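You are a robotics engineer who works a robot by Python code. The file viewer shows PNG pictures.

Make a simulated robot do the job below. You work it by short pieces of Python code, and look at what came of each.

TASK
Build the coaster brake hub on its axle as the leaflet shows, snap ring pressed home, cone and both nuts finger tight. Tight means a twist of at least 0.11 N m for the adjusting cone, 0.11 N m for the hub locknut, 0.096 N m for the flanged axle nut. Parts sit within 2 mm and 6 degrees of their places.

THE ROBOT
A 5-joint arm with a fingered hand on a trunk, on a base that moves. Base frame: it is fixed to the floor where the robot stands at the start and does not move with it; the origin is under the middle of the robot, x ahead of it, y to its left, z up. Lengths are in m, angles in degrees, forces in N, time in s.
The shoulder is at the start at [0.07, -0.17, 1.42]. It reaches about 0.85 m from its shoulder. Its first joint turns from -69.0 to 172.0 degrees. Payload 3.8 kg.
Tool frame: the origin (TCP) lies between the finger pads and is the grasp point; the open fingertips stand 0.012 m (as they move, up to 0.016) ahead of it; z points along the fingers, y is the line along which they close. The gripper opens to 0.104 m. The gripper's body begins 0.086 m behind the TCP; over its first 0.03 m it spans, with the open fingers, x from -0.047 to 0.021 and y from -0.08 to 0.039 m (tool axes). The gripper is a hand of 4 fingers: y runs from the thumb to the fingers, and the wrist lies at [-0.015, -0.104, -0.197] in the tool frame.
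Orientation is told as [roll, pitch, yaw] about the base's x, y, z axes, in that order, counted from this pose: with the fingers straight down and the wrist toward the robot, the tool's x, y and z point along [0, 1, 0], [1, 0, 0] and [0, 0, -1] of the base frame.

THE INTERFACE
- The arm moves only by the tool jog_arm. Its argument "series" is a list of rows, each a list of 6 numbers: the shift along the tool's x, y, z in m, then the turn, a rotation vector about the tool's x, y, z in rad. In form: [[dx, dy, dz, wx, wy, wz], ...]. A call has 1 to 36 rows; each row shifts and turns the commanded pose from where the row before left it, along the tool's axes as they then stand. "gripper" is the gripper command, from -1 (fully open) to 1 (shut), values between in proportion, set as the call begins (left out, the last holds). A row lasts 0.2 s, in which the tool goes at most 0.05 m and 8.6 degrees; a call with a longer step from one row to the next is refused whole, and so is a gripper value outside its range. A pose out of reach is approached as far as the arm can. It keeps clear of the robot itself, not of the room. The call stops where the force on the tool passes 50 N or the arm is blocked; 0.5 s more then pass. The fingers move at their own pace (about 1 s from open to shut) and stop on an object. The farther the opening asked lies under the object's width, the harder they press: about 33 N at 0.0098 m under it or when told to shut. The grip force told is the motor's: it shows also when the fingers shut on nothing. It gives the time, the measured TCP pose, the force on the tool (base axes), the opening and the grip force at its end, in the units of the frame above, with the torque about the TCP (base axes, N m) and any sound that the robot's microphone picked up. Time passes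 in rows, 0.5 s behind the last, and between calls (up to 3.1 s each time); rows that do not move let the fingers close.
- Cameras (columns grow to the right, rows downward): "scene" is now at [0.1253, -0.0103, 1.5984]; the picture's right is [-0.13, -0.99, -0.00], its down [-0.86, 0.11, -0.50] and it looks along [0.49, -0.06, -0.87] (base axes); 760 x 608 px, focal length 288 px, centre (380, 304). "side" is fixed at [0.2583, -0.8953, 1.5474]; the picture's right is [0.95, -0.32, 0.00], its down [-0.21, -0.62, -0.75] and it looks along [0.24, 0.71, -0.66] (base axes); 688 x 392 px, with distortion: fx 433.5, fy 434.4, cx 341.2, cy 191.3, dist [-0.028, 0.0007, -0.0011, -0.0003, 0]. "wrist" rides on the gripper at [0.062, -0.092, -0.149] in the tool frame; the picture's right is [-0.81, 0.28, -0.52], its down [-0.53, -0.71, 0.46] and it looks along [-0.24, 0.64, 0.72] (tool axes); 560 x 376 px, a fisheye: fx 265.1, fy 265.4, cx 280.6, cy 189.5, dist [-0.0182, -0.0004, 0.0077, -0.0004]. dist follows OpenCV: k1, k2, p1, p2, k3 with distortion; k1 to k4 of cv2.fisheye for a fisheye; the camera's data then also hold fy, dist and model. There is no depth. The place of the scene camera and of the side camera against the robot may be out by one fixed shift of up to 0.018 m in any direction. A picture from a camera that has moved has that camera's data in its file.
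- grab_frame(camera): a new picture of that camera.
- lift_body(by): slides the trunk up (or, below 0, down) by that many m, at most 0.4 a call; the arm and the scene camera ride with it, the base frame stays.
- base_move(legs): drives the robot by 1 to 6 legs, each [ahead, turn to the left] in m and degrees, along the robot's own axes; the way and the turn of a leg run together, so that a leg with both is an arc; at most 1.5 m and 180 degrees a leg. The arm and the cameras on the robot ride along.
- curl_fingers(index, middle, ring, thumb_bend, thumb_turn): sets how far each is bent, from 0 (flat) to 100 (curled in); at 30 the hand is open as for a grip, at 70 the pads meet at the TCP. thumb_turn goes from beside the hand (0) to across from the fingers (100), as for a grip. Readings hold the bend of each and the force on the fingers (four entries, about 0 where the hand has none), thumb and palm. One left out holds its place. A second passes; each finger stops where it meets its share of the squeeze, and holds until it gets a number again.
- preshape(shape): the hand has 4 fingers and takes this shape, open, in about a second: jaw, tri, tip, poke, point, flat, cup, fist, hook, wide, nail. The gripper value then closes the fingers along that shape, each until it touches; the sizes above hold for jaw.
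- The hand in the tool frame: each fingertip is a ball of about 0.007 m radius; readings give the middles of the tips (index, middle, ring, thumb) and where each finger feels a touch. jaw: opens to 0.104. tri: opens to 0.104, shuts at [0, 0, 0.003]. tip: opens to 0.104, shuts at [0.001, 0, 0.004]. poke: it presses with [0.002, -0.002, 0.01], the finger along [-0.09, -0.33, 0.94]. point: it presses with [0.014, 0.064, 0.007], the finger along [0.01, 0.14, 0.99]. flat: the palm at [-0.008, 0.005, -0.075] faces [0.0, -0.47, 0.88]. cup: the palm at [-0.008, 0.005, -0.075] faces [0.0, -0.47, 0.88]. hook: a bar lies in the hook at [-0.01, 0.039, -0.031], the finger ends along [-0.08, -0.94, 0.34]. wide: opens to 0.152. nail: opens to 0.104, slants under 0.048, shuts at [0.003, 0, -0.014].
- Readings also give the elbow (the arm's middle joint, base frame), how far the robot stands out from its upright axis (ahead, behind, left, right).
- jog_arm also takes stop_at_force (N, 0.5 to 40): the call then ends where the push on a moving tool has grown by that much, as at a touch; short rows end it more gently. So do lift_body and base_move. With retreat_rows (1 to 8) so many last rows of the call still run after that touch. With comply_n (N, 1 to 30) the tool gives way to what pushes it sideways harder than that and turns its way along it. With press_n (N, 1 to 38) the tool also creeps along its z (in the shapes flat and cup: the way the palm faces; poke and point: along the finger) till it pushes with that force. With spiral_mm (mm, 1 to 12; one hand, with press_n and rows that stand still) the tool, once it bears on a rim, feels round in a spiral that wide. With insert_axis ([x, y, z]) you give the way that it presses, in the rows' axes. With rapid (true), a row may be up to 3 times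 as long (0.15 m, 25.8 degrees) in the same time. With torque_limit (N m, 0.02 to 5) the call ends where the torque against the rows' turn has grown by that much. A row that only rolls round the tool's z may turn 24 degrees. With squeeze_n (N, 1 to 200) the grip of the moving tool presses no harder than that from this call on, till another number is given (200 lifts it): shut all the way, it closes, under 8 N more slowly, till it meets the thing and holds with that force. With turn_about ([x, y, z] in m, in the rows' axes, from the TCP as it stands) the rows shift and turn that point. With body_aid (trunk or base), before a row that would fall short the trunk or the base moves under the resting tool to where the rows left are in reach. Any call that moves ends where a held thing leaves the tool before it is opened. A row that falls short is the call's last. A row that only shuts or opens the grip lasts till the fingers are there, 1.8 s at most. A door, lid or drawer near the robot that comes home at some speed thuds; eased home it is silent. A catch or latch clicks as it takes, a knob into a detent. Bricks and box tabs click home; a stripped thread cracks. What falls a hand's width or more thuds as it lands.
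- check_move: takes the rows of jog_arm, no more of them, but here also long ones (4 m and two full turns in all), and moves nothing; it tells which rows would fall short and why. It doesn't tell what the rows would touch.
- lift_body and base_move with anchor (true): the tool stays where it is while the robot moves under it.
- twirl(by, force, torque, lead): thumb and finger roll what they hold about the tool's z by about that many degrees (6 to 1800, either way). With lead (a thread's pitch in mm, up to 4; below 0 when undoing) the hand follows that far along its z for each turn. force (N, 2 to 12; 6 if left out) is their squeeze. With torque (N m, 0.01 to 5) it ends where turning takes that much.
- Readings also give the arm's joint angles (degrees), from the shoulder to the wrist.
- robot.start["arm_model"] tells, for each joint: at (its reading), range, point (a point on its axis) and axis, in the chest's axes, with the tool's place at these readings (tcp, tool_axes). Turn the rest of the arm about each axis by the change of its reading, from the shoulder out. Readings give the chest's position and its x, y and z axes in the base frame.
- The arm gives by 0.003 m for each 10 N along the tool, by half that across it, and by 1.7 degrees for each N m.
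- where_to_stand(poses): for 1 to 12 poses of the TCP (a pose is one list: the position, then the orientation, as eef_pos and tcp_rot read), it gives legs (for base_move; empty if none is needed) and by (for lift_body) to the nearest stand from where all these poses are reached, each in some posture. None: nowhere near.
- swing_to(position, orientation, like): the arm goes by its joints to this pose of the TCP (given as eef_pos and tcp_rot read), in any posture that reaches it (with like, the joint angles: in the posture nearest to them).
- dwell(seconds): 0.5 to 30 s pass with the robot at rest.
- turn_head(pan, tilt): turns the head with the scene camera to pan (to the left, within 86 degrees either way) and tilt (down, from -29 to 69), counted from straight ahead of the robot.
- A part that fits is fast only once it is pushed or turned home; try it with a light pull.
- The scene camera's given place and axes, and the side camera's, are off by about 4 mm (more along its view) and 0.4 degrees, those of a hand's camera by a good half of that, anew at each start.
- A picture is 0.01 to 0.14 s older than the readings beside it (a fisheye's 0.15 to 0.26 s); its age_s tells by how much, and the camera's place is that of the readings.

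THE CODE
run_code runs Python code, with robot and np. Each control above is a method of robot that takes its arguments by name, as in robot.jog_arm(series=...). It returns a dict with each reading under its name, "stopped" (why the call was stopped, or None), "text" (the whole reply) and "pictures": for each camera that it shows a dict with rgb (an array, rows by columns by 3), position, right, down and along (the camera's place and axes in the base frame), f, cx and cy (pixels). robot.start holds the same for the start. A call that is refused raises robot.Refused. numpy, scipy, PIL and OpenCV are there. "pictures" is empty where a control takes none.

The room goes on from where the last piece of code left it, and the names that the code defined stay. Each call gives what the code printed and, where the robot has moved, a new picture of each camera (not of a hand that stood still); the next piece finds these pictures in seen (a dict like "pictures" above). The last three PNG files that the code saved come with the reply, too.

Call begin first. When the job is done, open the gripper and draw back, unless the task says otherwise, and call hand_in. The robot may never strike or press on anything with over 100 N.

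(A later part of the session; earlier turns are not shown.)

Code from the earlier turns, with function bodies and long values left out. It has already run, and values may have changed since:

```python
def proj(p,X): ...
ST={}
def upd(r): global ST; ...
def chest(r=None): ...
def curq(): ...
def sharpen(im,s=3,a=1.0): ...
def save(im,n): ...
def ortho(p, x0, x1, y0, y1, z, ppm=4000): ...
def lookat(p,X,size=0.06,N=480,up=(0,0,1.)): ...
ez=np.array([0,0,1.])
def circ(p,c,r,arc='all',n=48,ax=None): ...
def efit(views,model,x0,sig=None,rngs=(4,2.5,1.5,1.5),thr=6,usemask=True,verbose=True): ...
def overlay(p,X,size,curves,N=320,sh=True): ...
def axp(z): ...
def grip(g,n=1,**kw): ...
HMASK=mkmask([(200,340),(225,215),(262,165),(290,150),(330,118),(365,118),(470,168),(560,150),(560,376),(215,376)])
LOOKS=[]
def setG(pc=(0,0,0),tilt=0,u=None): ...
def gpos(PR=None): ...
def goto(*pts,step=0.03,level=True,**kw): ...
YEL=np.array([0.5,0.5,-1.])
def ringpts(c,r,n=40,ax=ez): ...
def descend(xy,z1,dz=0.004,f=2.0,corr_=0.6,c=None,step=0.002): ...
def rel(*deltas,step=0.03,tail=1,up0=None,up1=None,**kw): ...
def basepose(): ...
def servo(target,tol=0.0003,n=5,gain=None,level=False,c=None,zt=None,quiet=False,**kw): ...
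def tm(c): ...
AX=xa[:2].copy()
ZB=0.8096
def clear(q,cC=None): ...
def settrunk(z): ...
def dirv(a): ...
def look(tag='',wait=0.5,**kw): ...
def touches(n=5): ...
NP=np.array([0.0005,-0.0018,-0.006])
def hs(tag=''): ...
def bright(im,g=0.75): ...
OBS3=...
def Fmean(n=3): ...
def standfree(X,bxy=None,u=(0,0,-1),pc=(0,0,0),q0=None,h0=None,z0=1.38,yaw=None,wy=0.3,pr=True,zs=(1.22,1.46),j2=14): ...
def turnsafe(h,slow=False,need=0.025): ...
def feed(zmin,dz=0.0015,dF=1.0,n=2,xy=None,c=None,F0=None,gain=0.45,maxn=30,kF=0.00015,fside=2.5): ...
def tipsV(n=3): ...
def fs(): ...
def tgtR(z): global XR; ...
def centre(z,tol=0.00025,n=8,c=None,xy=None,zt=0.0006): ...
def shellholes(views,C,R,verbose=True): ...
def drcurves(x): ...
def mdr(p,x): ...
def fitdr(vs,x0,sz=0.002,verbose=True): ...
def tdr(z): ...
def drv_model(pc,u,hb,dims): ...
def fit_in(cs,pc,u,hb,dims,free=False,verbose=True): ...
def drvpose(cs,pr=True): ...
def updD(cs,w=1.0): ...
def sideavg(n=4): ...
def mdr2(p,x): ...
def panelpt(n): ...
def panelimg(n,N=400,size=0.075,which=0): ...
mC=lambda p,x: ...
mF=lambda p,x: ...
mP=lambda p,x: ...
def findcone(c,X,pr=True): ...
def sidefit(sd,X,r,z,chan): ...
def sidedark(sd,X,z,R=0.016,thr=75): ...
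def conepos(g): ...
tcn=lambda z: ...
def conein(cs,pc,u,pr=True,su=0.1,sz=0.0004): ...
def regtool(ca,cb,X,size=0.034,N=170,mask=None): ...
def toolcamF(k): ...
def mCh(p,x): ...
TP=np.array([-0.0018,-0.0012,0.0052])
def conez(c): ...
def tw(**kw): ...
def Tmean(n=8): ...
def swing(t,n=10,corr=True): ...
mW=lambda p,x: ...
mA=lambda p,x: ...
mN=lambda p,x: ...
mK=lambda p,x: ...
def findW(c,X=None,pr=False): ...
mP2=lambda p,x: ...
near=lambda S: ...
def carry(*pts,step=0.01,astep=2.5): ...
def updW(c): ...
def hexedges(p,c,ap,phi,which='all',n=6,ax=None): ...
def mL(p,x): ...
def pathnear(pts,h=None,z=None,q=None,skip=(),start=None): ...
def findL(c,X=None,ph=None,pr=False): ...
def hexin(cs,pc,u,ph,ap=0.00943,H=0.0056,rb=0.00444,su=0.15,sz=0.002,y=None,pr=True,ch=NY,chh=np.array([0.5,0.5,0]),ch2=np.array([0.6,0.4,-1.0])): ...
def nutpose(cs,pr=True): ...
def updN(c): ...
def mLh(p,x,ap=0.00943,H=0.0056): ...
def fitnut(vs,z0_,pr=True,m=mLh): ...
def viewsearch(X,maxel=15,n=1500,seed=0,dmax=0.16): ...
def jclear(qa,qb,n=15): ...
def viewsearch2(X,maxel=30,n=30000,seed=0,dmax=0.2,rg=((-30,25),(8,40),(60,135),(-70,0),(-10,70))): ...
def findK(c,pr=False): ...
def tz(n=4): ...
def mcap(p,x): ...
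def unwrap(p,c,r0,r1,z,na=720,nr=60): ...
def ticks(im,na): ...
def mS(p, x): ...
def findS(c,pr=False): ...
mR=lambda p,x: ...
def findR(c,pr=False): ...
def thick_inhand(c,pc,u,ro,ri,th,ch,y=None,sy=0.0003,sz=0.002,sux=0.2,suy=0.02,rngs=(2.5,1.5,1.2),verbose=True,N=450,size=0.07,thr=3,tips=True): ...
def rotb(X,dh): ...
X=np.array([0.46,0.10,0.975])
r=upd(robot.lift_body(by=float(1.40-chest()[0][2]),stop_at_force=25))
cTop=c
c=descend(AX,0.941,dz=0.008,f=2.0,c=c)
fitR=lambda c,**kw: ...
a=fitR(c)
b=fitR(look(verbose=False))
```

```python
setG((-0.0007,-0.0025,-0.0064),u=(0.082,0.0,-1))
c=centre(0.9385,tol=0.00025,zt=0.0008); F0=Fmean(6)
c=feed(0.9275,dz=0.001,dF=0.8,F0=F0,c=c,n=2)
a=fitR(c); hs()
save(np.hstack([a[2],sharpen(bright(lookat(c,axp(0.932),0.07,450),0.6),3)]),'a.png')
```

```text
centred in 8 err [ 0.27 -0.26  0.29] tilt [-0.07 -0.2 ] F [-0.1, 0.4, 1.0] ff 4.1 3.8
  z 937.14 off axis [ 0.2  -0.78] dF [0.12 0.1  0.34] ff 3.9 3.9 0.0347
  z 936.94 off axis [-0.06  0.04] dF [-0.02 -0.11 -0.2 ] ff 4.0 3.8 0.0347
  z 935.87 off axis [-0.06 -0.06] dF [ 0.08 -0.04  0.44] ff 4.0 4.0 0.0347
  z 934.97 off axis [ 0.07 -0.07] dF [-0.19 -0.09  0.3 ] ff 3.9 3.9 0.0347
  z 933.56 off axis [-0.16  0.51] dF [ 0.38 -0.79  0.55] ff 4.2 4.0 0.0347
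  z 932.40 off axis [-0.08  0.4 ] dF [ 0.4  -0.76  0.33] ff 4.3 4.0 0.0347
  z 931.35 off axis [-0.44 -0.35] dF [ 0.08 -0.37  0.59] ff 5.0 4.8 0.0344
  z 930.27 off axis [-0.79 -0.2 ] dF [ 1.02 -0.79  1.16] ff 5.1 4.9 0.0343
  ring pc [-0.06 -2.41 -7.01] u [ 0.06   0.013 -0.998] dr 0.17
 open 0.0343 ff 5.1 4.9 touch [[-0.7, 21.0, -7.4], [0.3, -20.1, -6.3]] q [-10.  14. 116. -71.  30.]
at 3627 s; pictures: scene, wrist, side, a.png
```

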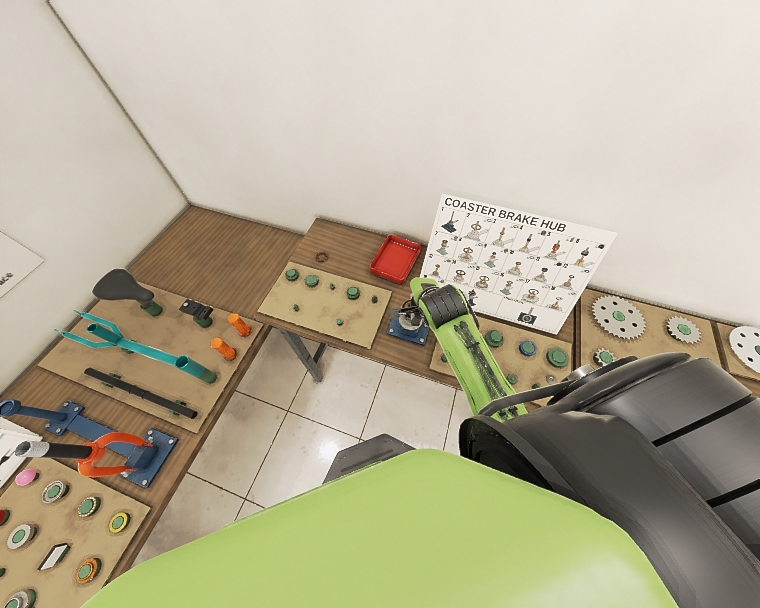

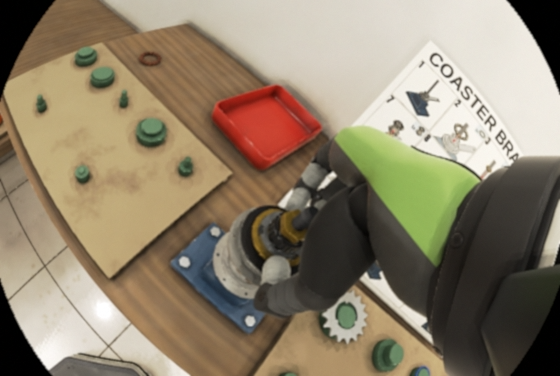

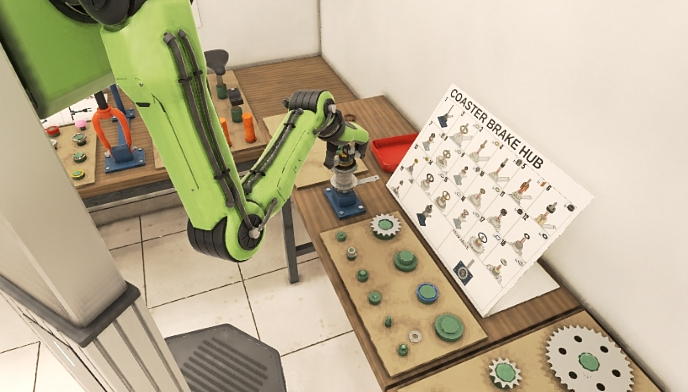

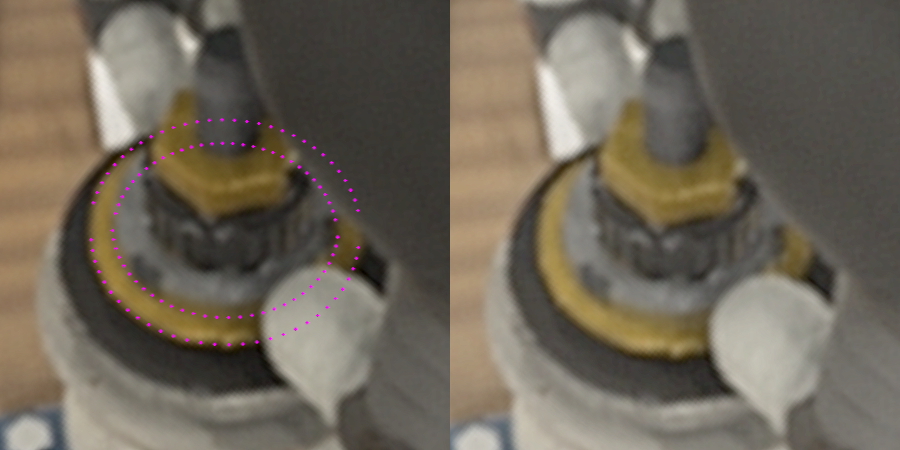

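```python
grip(0.1,5); hs(); c1=look()
rel((0,0,0.01),step=0.003,stop_at_force=3); c2=look()
rel((0,0,0.045),step=0.008,stop_at_force=3); c3=look()
save(np.hstack([sharpen(bright(lookat(c,axp(0.93),0.08,500),0.6),3) for c in (c1,c2,c3)]),'a.png')
```

```text
open 0.0472 ff 0.0 0.1 touch [None, None] q [-10.  14. 117. -71.  30.]
 loc n=56+77 med=0.37 w=[-0.2 -0.2  0.   2.   0.4  0.7] sdTCP=[0.08 0.09 0.16]
 loc n=53+70 med=0.38 w=[-1.   0.7 -0.7  2.   1.8  0.5] sdTCP=[0.09 0.09 0.15]
 loc n=36+4 med=0.48 w=[0.2 0.5 0.8 1.3 0.3 2.6] sdTCP=[0.29 0.24 0.34]
at 3634 s; pictures: scene, wrist, side, a.png
```

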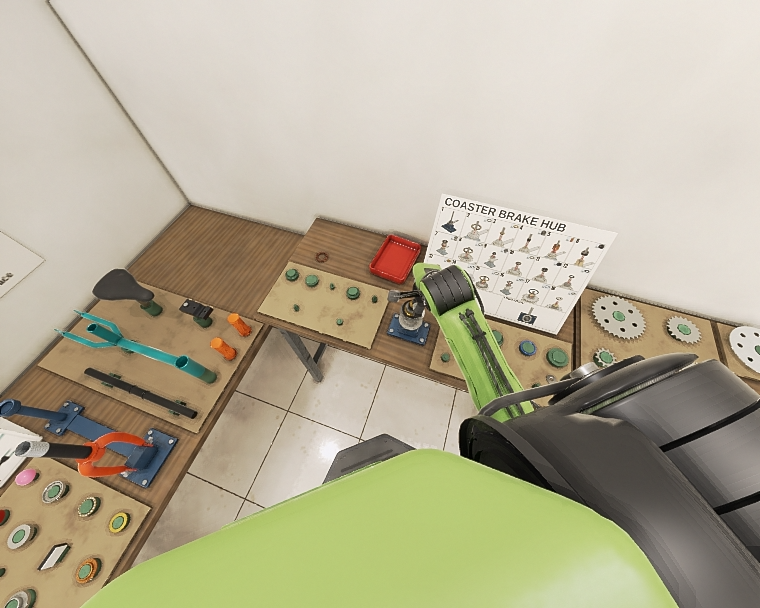

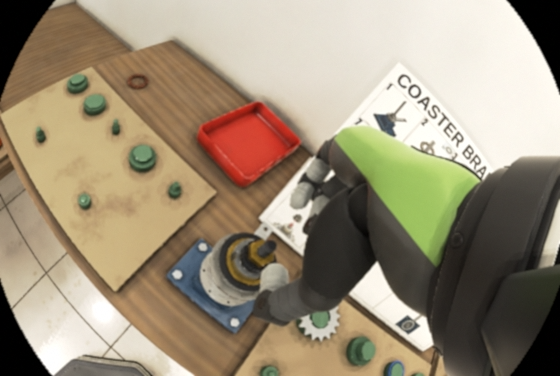

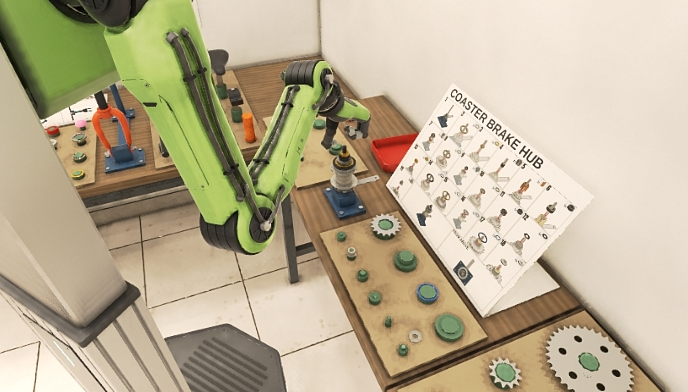

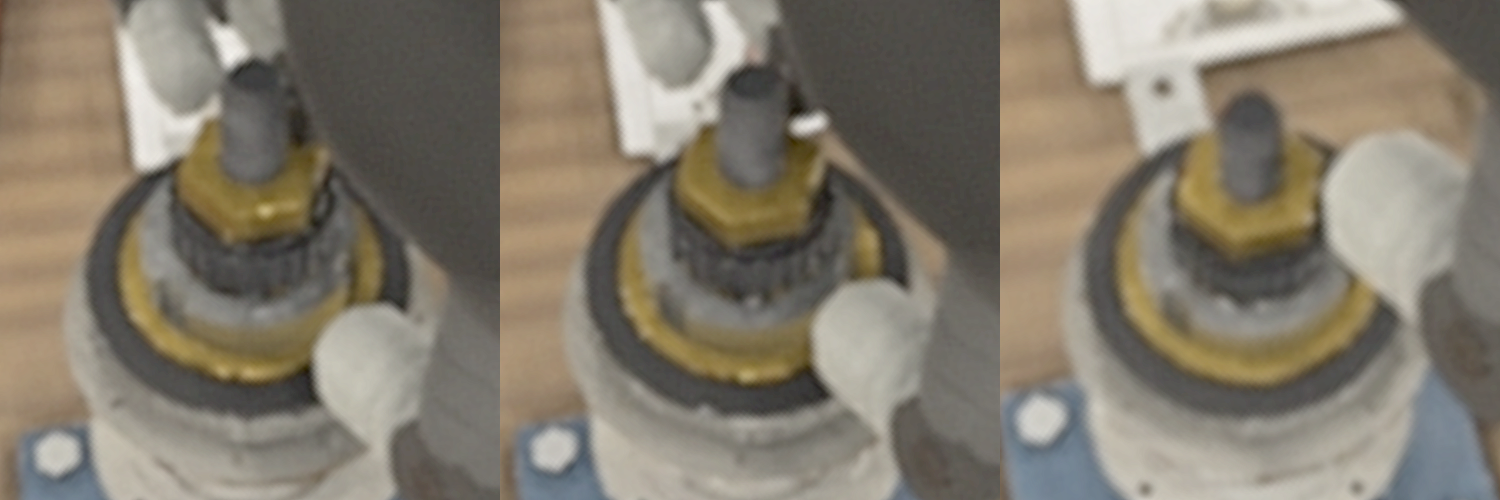

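```python
setG(NP,tilt=2)
V=[c1,c2,c3]
goto(axp(1.0),step=0.01)
for X in [(0.51,-0.21,1.0),(0.51,-0.22,0.945),(0.535,-0.23,0.92)]:
    pathnear([X]); goto(X,step=0.02); V.append(look())
def mring(p,x):
    ax=np.array([x[4]*100,x[5]*100,1.]); ax/=np.linalg.norm(ax)
    return [(circ(p,x[:3]+ax*0.001,x[3],(90,125),ax=ax,n=80),-YEL),(circ(p,x[:3]+ax*0.001,x[3],(235,270),ax=ax,n=80),-YEL),(circ(p,x[:3]-ax*0.001,x[3],(-85,85),ax=ax),-YEL)]
x=efit([tm(k) for k in V],mring,[AX[0],AX[1],0.926,0.0207,0,0],sig=[.0002,.0002,.003,.0001,.0005,.0005],rngs=(2.5,1.5,1.2),thr=3); print('tilt',np.degrees(x[4:]*100))
save(np.hstack([overlay(k,axp(0.93),0.07,[cv[0] for cv,ch in mring(k,x)],500) for k in V[3:]]),'a.png')
XP=np.array([0.574,-0.279,0.8245])
save(np.hstack([sharpen(ortho(k,XP[0]-.045,XP[0]+.045,XP[1]-.045,XP[1]+.045,0.8245,6000),4) for k in [cTop,c1,c2]]),'b.png')
```

```text
[ 0.51 -0.21  1.  ] q [-14.  25. 134. -89.  45.] yaw 10 cond 4.3 err 0.0 {}
 loc n=58+0 med=0.45 w=[-1.7  1.1 -0.4  3.2  1.2 -0.6] sdTCP=[0.18 0.17 0.2 ]
[ 0.51  -0.22   0.945] q [-19.  25. 125. -74.  44.] yaw 14 cond 4.3 err 0.0 {}
 loc n=78+14 med=0.39 w=[0.4 1.  0.7 1.3 2.5 0.8] sdTCP=[0.1  0.1  0.17]
[ 0.535 -0.23   0.92 ] q [-18.  26. 118. -70.  47.] yaw 11 cond 4.1 err 0.0 {}
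 loc n=107+30 med=0.39 w=[ 0.9  0.7  1.4  1.3  1.7 -0.9] sdTCP=[0.07 0.06 0.11]
  fit [ 522.75 -147.45  927.04   21.02   -0.06    0.03] sd [0.09 0.03 0.15 0.03 0.08 0.05] n 189/216 med 0.16px
tilt [-0.3197  0.1809]
at 3640 s; pictures: scene, wrist, side, a.png, b.png
```

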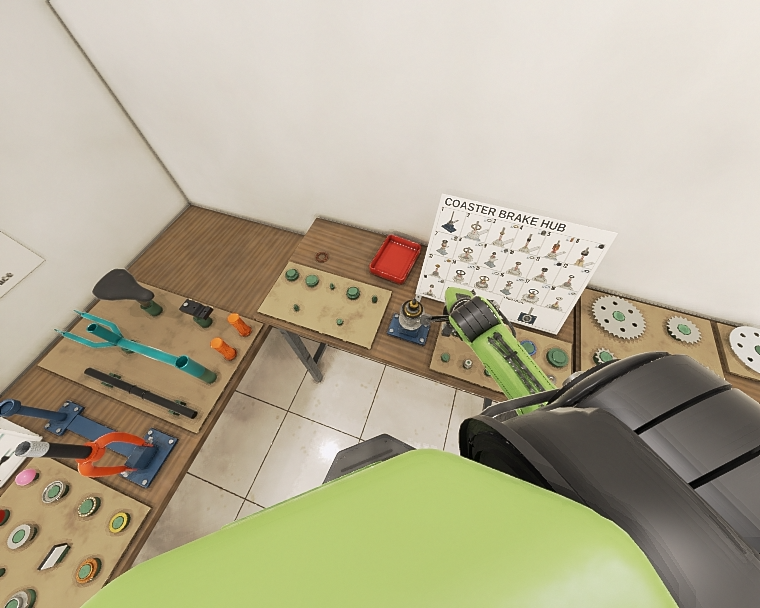

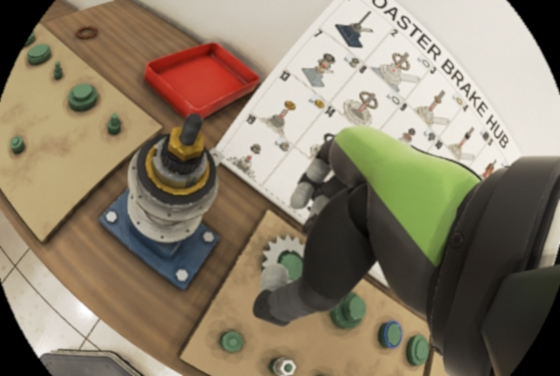

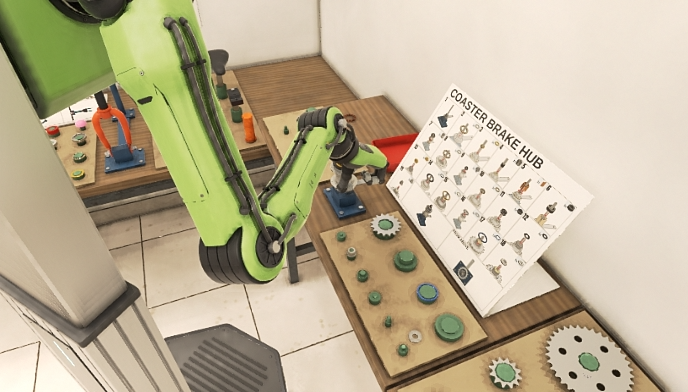

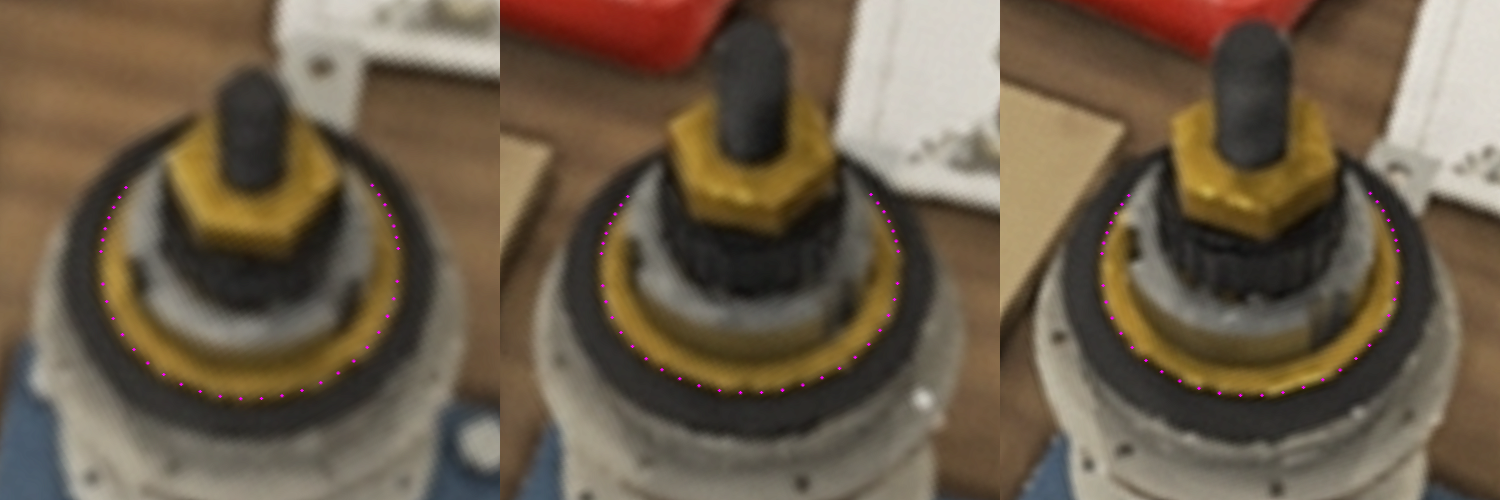

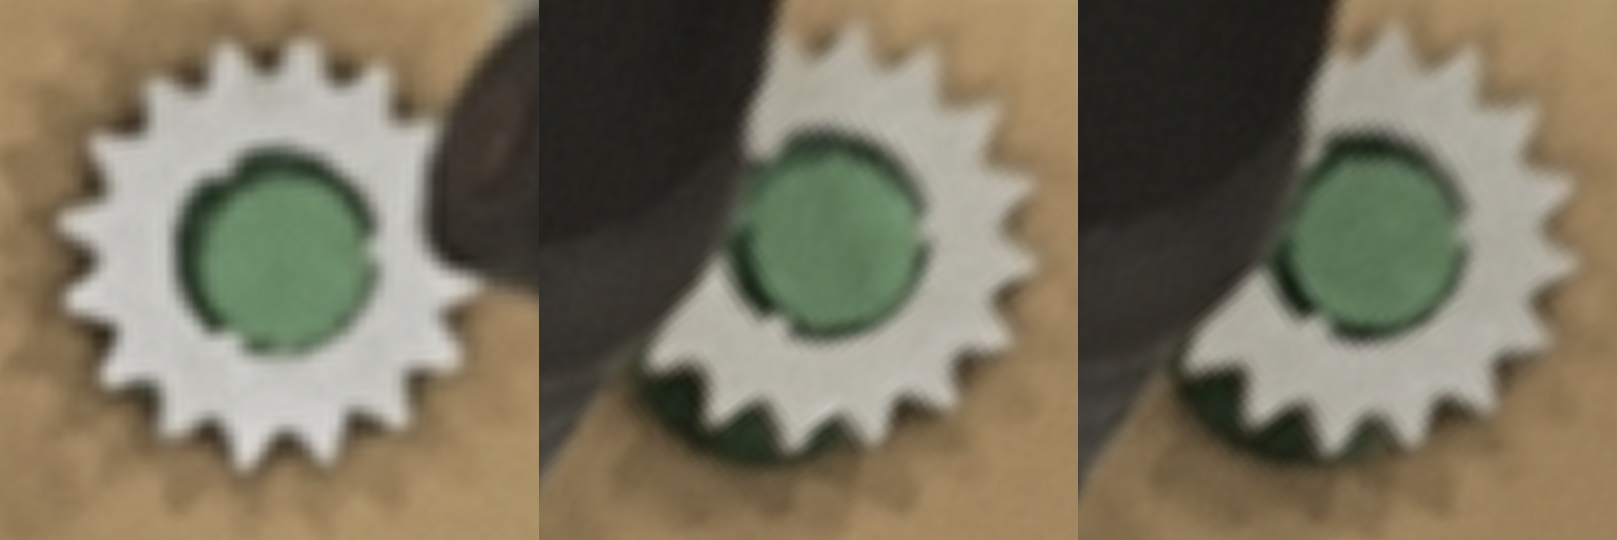

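```python
for yw in (0,10,20): standfree((0.576,-0.279,0.823),pc=TP,u=(0,0,-1),yaw=yw)
for yw in (10,20,30,40): standfree(axp(0.935),pc=TP,u=(np.sin(np.radians(3)),0,-1),yaw=yw)
goto((0.535,-0.25,0.95),(0.53,-0.25,1.0),step=0.02)
turnsafe(30); settrunk(1.385)
upd(robot.preshape(shape='tip')); grip(-0.65,6); setG(TP,tilt=0); print(gpos(),ST['opening'])
pathnear([(0.565,-0.31,0.90),(0.57,-0.31,0.865),(0.576,-0.279,0.865)])
```

```text
[ 0.576 -0.279  0.823] cost 2.5 q [-17.  32. 110. -68.  57.] h 42.2 z 1.334 yaw 1.5 cond 4.3 {}
[ 0.576 -0.279  0.823] cost 1.6 q [ -6.  16.  97. -57.  27.] h 30.6 z 1.377 yaw 10.2 cond 3.5 {}
[ 0.576 -0.279  0.823] cost 2.3 q [-28.  36.  87. -32.  60.] h 55.2 z 1.446 yaw 20.1 cond 4.2 {}
[ 0.523 -0.148  0.935] cost 2.5 q [-13.  28. 130. -90.  54.] h 51.4 z 1.349 yaw 11.2 cond 4.3 {'axle': 0.006}
[ 0.523 -0.148  0.935] cost 1.7 q [ -8.  14. 122. -80.  29.] h 42.6 z 1.38 yaw 20.9 cond 3.5 {'axle': 0.006}
[ 0.523 -0.148  0.935] cost 3.1 q [-11.  13. 108. -62.  27.] h 43.3 z 1.46 yaw 24.3 cond 3.3 {'axle': 0.006}
[ 0.523 -0.148  0.935] cost 12.6 q [-10.  12. 108. -62.  25.] h 42.4 z 1.46 yaw 24.6 cond 3.3 {'axle': 0.006}
turn clear 0.097
(array([ 0.5232, -0.3556,  0.9753]), array([-0.0107, -0.0333,  0.9994])) 0.0852
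[ 0.565 -0.31   0.9  ] q [-10.  22. 113. -72.  38.] yaw 2 cond 4.7 err 0.0 {}
[ 0.57  -0.31   0.865] q [ -9.  20. 106. -64.  35.] yaw 4 cond 3.6 err 0.0 {}
[ 0.576 -0.279  0.865] q [ -6.  17. 104. -64.  28.] yaw 9 cond 3.6 err 0.0 {}
at 3647 s; pictures: scene, wrist, side
```

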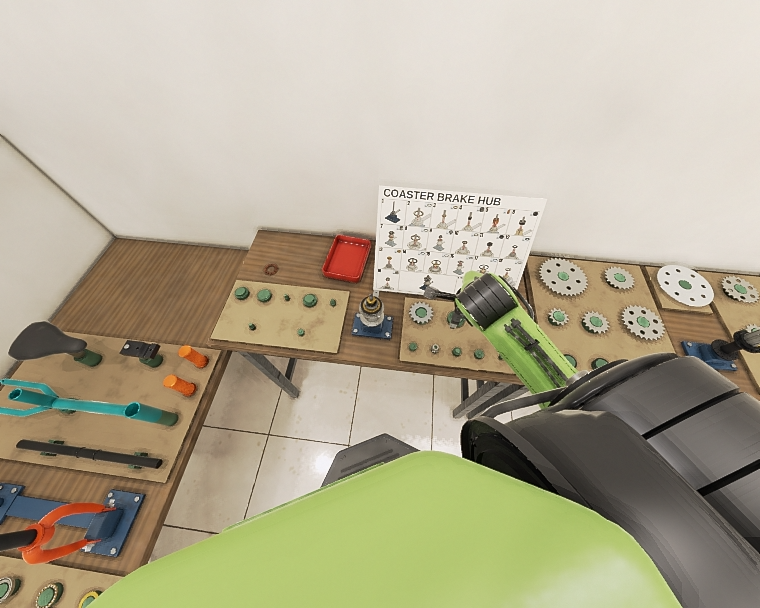

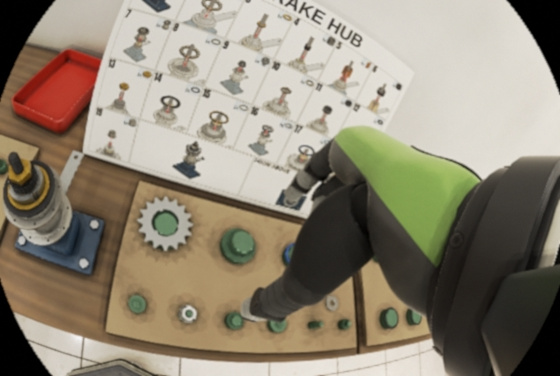

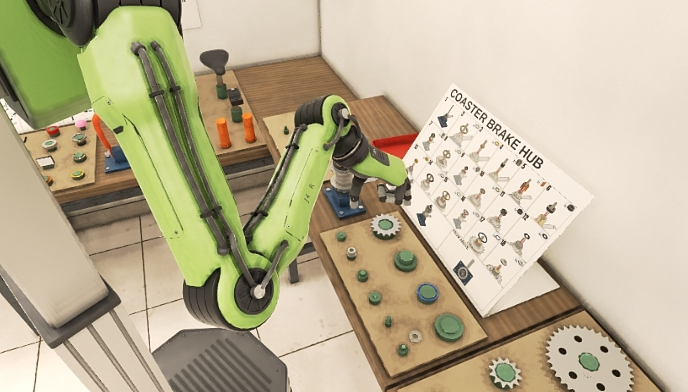

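```python
VP=[look()]
for X in [(0.565,-0.32,0.90),(0.57,-0.32,0.865),(0.55,-0.305,0.86),(0.574,-0.285,0.86)]:
    goto(X,step=0.02); VP.append(look())
print(clear(curq()))
save(np.hstack([sharpen(ortho(k,XP[0]-.045,XP[0]+.045,XP[1]-.045,XP[1]+.045,0.8255,4400),4) for k in VP[1:]]),'a.png')
save(np.hstack([sharpen(lookat(k,XP,0.1,520),3) for k in VP[2:]]),'b.png')
```

```text
loc n=183+0 med=0.24 w=[-0.6  1.3  1.5  0.3 -0.1  1.3] sdTCP=[0.13 0.12 0.16]
 loc n=129+3 med=0.27 w=[-0.7  1.1  0.2  0.4  2.9  0.2] sdTCP=[0.07 0.05 0.11]
 loc n=121+1 med=0.28 w=[-0.8  1.8  1.2  1.8  1.3  0.2] sdTCP=[0.05 0.04 0.1 ]
 loc n=119+12 med=0.27 w=[-1.2  0.8 -0.1 -0.   1.9 -0.7] sdTCP=[0.05 0.05 0.11]
 loc n=109+8 med=0.33 w=[-0.4  1.3 -0.2  0.5  2.  -0.4] sdTCP=[0.05 0.05 0.11]
{'axle': np.float64(0.08114066869717915), 'table': np.float64(0.032333053210452885), 'left': np.float64(0.4881989619268259), 'fork': np.float64(0.6800011060300502), 'leaf': np.float64(0.0644978213147542), 'wall': np.float64(0.2090250126157066)}
at 3655 s; pictures: scene, wrist, side, a.png, b.png
```

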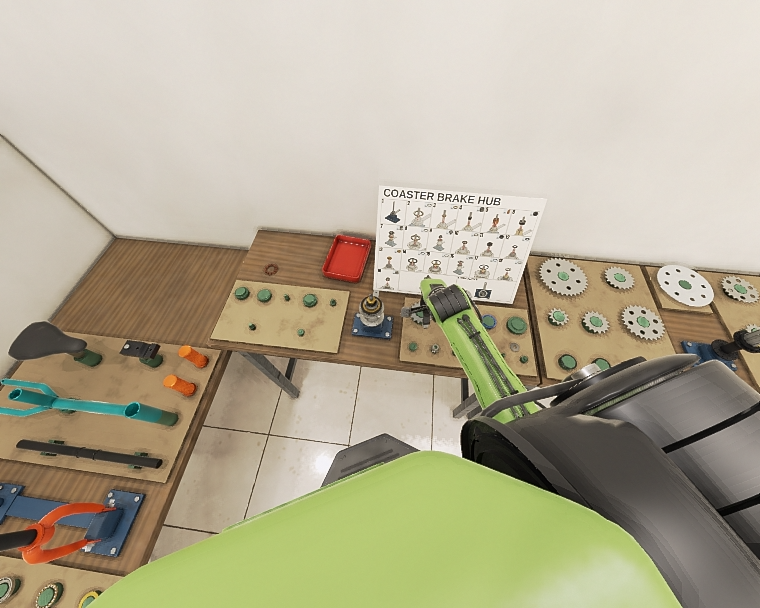

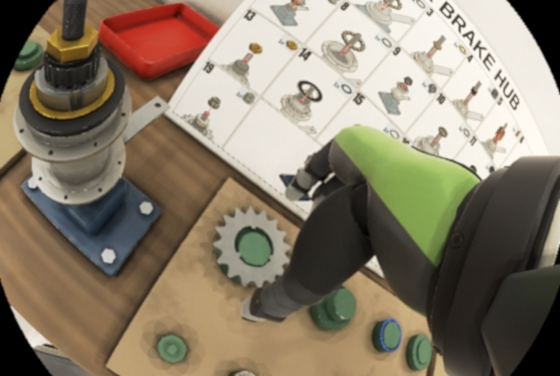

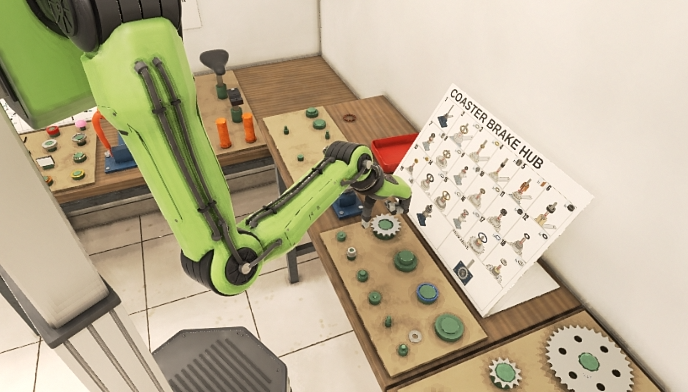

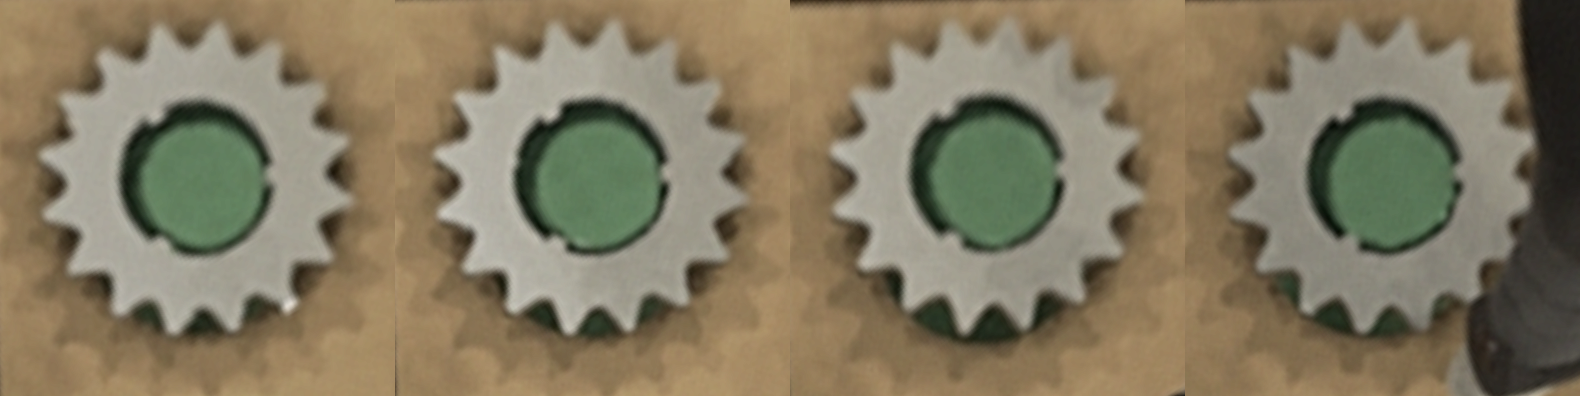

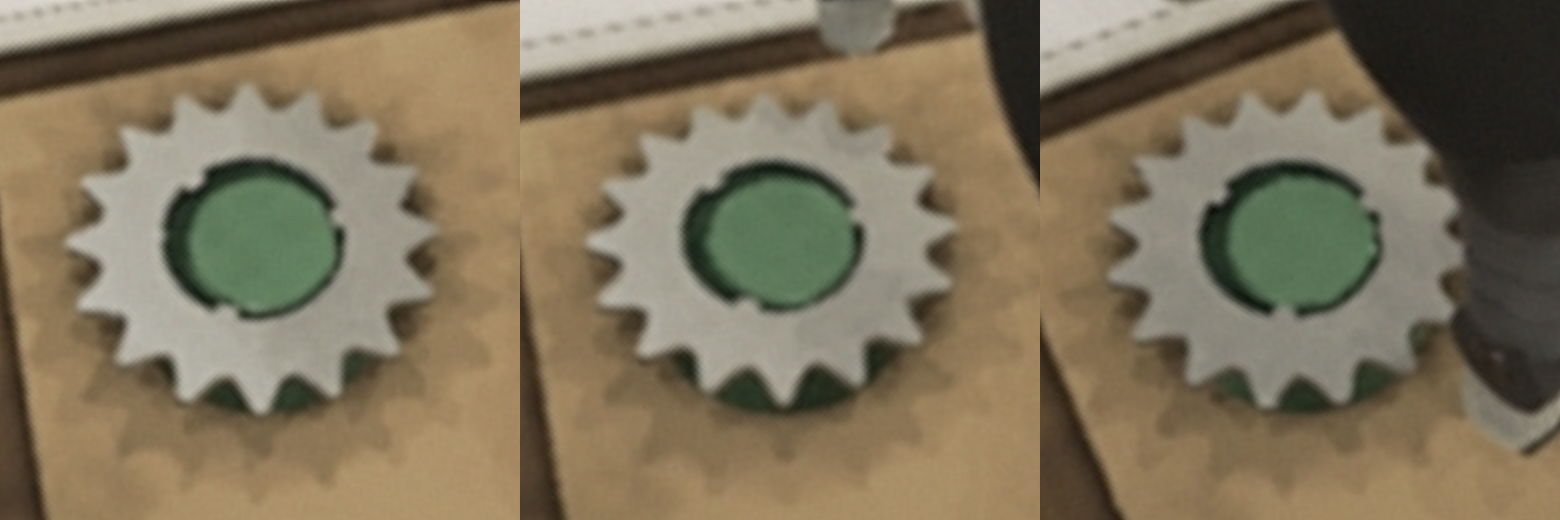

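```python
def teeth(p,c,ph,rt,rr,th,e1=np.array([1.,0,0]),e2=np.array([0,1.,0]),ax=ez,fr=(0.3,0.5,0.7),hw=10.0,tw_=1.2):
    """flank points of the 16 teeth; the silhouette edge is the top one on faces turned away, the bottom one on faces turned to the camera"""
    X=[];T=[];O=[]
    for k in range(16):
        for s in (-1,1):
            a0=np.radians(ph+22.5*k+s*tw_); a1=np.radians(ph+22.5*k+s*hw)
            A=rt*(np.cos(a0)*e1+np.sin(a0)*e2); B=rr*(np.cos(a1)*e1+np.sin(a1)*e2); t=(B-A)/np.linalg.norm(B-A); o=np.cross(t,ax); o*=np.sign(o@(A+B))
            for f in fr:
                P=c+A+(B-A)*f
                if o@(p['position']-P)>0: P=P-ax*th
                X.append(P);T.append(t);O.append(o)
    return np.array(X),np.array(T),np.array(O)
def bore(p,c,r,la,th,e1=np.array([1.,0,0]),e2=np.array([0,1.,0]),ax=ez):
    a=np.radians(np.concatenate([la+120*k+np.linspace(16,104,10) for k in range(3)]))[:,None]; o=np.cos(a)*e1+np.sin(a)*e2; X=c+r*o
    X=X-ax*th*((-o*(p['position']-X)).sum(1)>0)[:,None]
    return X,np.cross(ax,o),-o
mP=lambda p,x:[(teeth(p,x[:3],x[3]*1000,x[4],x[5],x[7]),np.array([0,0,-1.])),(bore(p,x[:3],x[6],LUG,x[7]),np.array([-0.7,0,-0.3]))]
LUG=32.
xP=efit([tm(k) for k in VP[1:]],mP,[0.5785,-0.279,0.8245,0.0115,0.0363,0.0295,0.0175,0.003],sig=[.003,.003,.002,.005,.001,.001,.0005,.001],rngs=(3,2,1.5,1.2),thr=4)
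save(np.hstack([overlay(k,xP[:3],0.085,[cv[0] for cv,ch in mP(k,xP)],520) for k in VP[2:]]),'a.png')
save(np.vstack([ticks(sharpen(unwrap(k,xP,0.012,0.022,xP[2],1440,100),4),1440) for k in VP[1:]]+[ticks(sharpen(unwrap(k,xP,0.026,0.04,xP[2],1440,100),4),1440) for k in VP[2:4]]),'b.png')
xB=efit([tm(k) for k in VP[1:]],lambda p,x:[(circ(p,x[:3],x[3],'all'),np.array([0,-1.,0]))],[0.5765,-0.2805,0.825,0.0142],sig=[.003,.003,.002,.001],rngs=(3,2,1.2),thr=4)
```

```text
fit [ 576.19 -278.12  830.47   13.91   35.43   28.27   17.17   -0.2 ] sd [0.12 0.04 0.22 0.04 0.12 0.09 0.04 0.14] n 500/504 med 0.10px
  fit [ 574.66 -279.37  831.27   13.7 ] sd [0.22 0.07 0.39 0.04] n 180/192 med 0.16px
at 3655 s; pictures: a.png, b.png
```

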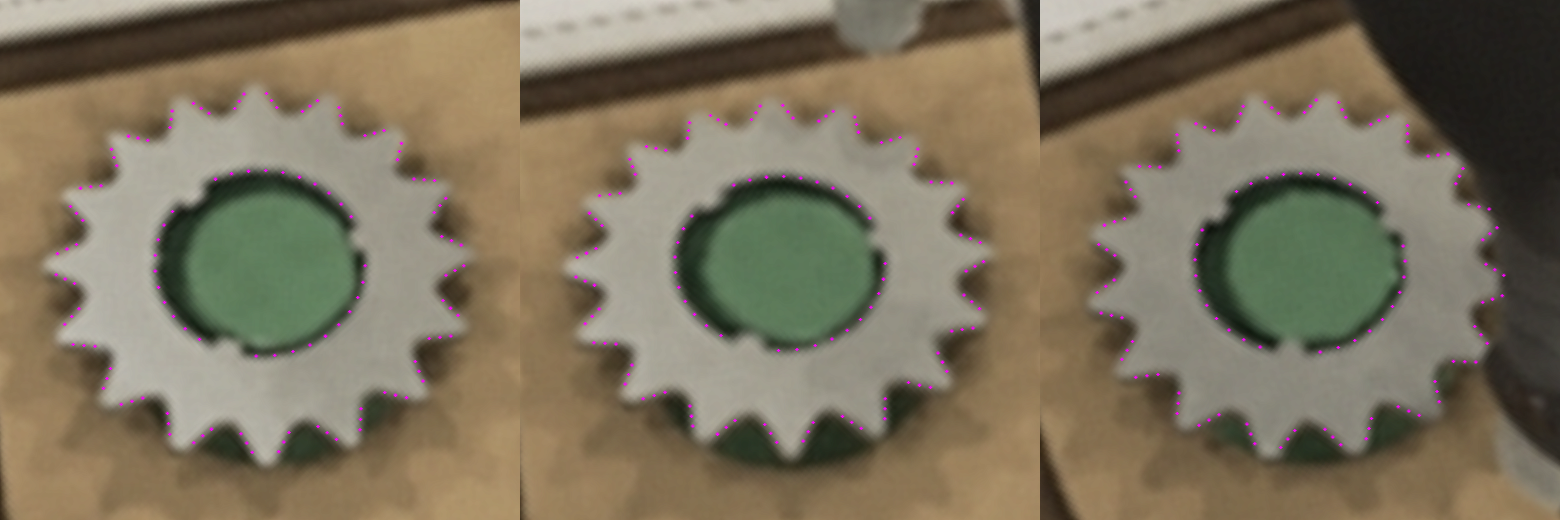

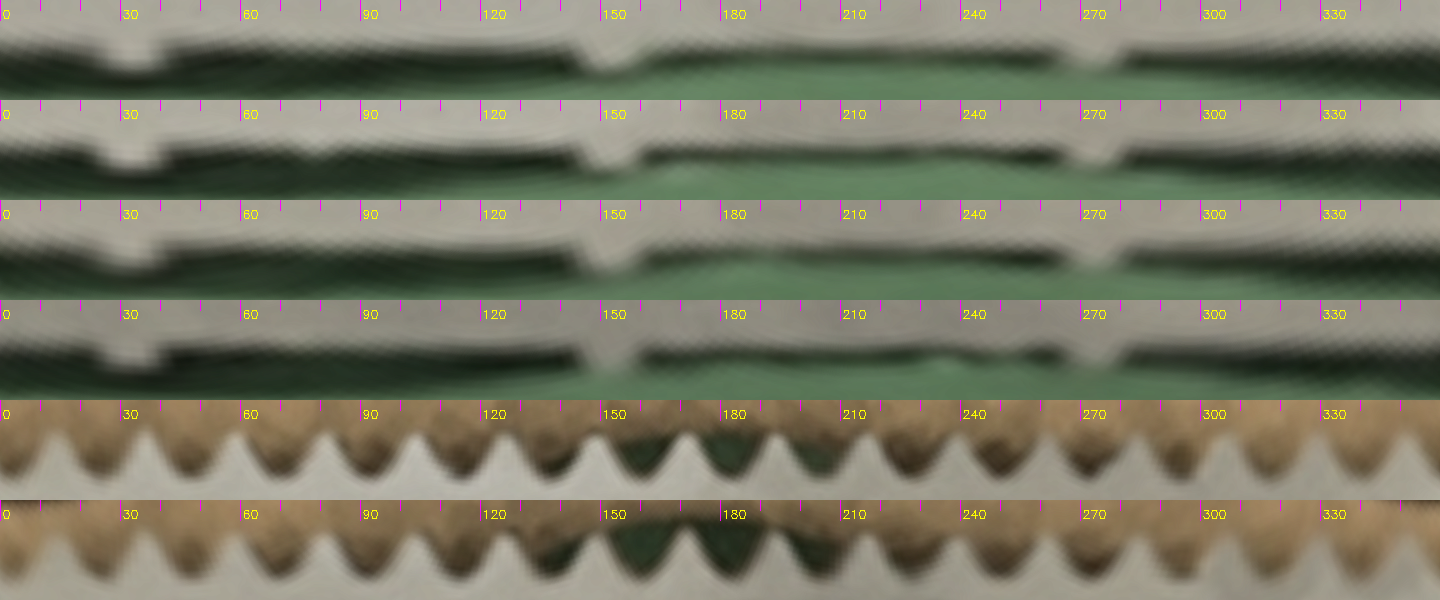

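```python
XPEG=np.array([0.5747,-0.2794])
k=VP[3]
cur=[ringpts(np.r_[XPEG,ZB],0.026,80),ringpts(np.r_[XPEG,0.8275],0.026,80)]
ims=[bright(overlay(k,np.array([0.548,-0.279,0.825]),0.04,[],600),0.6),bright(overlay(k,np.array([0.548,-0.279,0.825]),0.04,cur,600),0.6)]
save(np.hstack(ims),'a.png')
# low views from the earlier looks
best=[]
for k in LOOKS:
    d=xP[:3]-k['position']; L=np.linalg.norm(d); el=np.degrees(np.arcsin(-d[2]/L)); 
    if (d/L)@np.array(k['along'])<0.3: continue
    uv=proj(k,xP[None,:3])[0]
    if 30<uv[0]<530 and 30<uv[1]<350 and HMASK[int(uv[1]),int(uv[0])]>0: best.append((L/np.cos(np.radians(el)),L,el,k))
best.sort(key=lambda t:t[0]); print([(round(b[1],3),round(b[2])) for b in best[:8]])
save(np.hstack([sharpen(bright(lookat(b[3],xP[:3]-[0,0,0.005],0.09,400),0.7),3) for b in best[:4]]),'b.png')
```

```text
[(np.float64(0.259), 8), (np.float64(0.259), 8), (np.float64(0.26), 8), (np.float64(0.26), 8), (np.float64(0.26), 8), (np.float64(0.26), 8), (np.float64(0.261), 8), (np.float64(0.261), 8)]
at 3655 s; pictures: a.png, b.png
```

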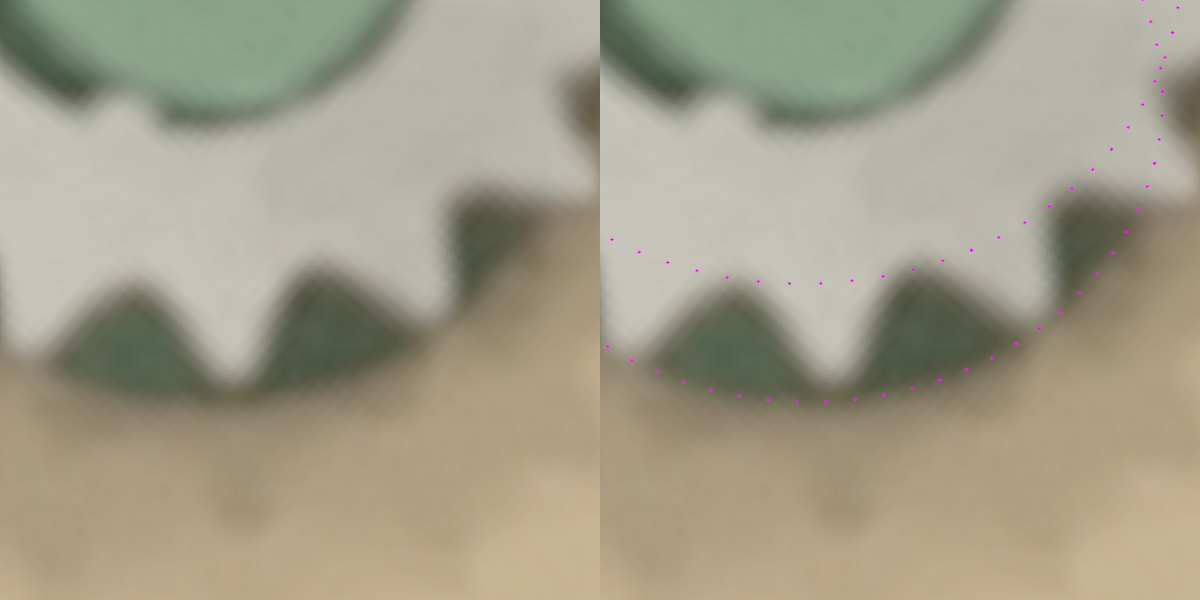

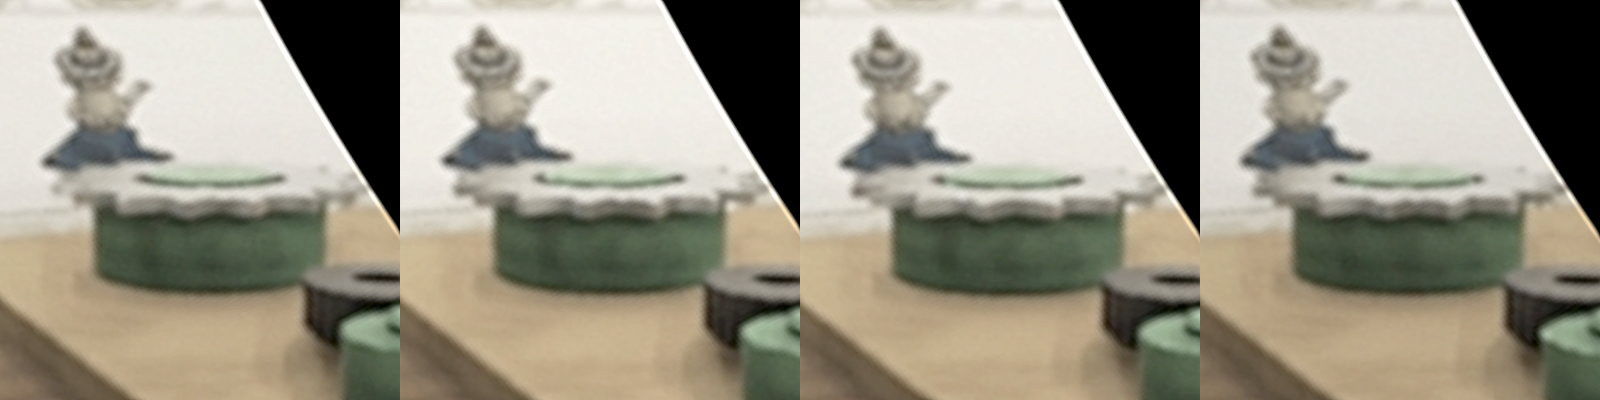

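```python
OBS3['sprocket']=[(0.5755,-0.279,0.036,0.827,0.831)]; OBS3['pegP']=[(0.5747,-0.2794,0.026,0.8,0.8276),(0.5747,-0.2794,0.0138,0.8,0.8315)]
T=tipsV(4); print(np.round(T*1000,1))
setG(T[0],tilt=0)
def findP(c,x0=None,pr=True,sph=0.004):
    global LUG
    x0=np.array(xP if x0 is None else x0,float); x0[2]=0.8305; x0[7]=0; LUG=x0[3]*1000+18.75
    return efit([tm(c)],mP,x0,sig=[.003,.003,.0001,sph,.0001,.0001,.0001,.00001],rngs=(3,2,1.5,1.2),thr=4,verbose=pr)
pol=lambda c,r,a,z:np.r_[np.array(c[:2])+r*dirv(a)[:2],z]
X0=pol(xP,0.042,2.66,0.829)
pathnear([X0+[0,0,0.025],X0]+[pol(XPEG,0.039,a,0.829) for a in (-15,-40)],skip=('sprocket',))
goto(X0+[0,0,0.02],step=0.01)
c=servo(X0+[0,0,0.011],tol=0.0006,n=3,level=True); x=findP(c)
print(clear(curq()))
save(sharpen(lookat(c,xP[:3],0.14,600),3),'a.png')
```

```text
[[ -2.6  48.2   5.3]
 [-11.3  -6.  -45.6]
 [-27.1  -8.6 -53.7]
 [ -2.  -52.6   4.1]]
[ 0.618 -0.276  0.854] q [ -8.  17. 103. -62.  28.] yaw 9 cond 3.5 err 0.0 {}
[ 0.618 -0.276  0.829] q [ -7.  16.  98. -57.  27.] yaw 10 cond 3.5 err 0.0 {'pegP': 9}
[ 0.612 -0.289  0.829] q [ -9.  17. 100. -56.  29.] yaw 9 cond 3.5 err 0.0 {'pegP': 9}
[ 0.605 -0.304  0.829] q [-12.  19. 101. -56.  31.] yaw 8 cond 3.5 err 0.0 {'pegP': 9}
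  servo 0: err mm [ 0.85 -3.13 -9.65] tilt deg [ 0.12 -0.16] n 108 F [-0.5, -0.1, -0.3] 
  servo 1: err mm [ 0.63 -1.3  -0.74] tilt deg [ 0.16 -0.21] n 110 F [-0.2, 0.2, 0.7] 
  servo 2: err mm [ 0.41 -0.2  -0.58] tilt deg [ 0.06 -0.14] n 109 F [0.0, 0.2, 0.5] 
  fit [ 576.22 -278.13  830.49   13.87   35.41   28.19   17.24   -0.  ] sd [0.08 0.05 0.1  0.08 0.09 0.08 0.05 0.01] n 104/126 med 0.12px
{'axle': np.float64(0.07955578364709104), 'table': np.float64(0.013704543527532706), 'left': np.float64(0.48769401632210374), 'fork': np.float64(0.6795600929591756), 'leaf': np.float64(0.05815152025863094), 'wall': np.float64(0.21247288571928058)}
at 3660 s; pictures: scene, wrist, side, a.png
```

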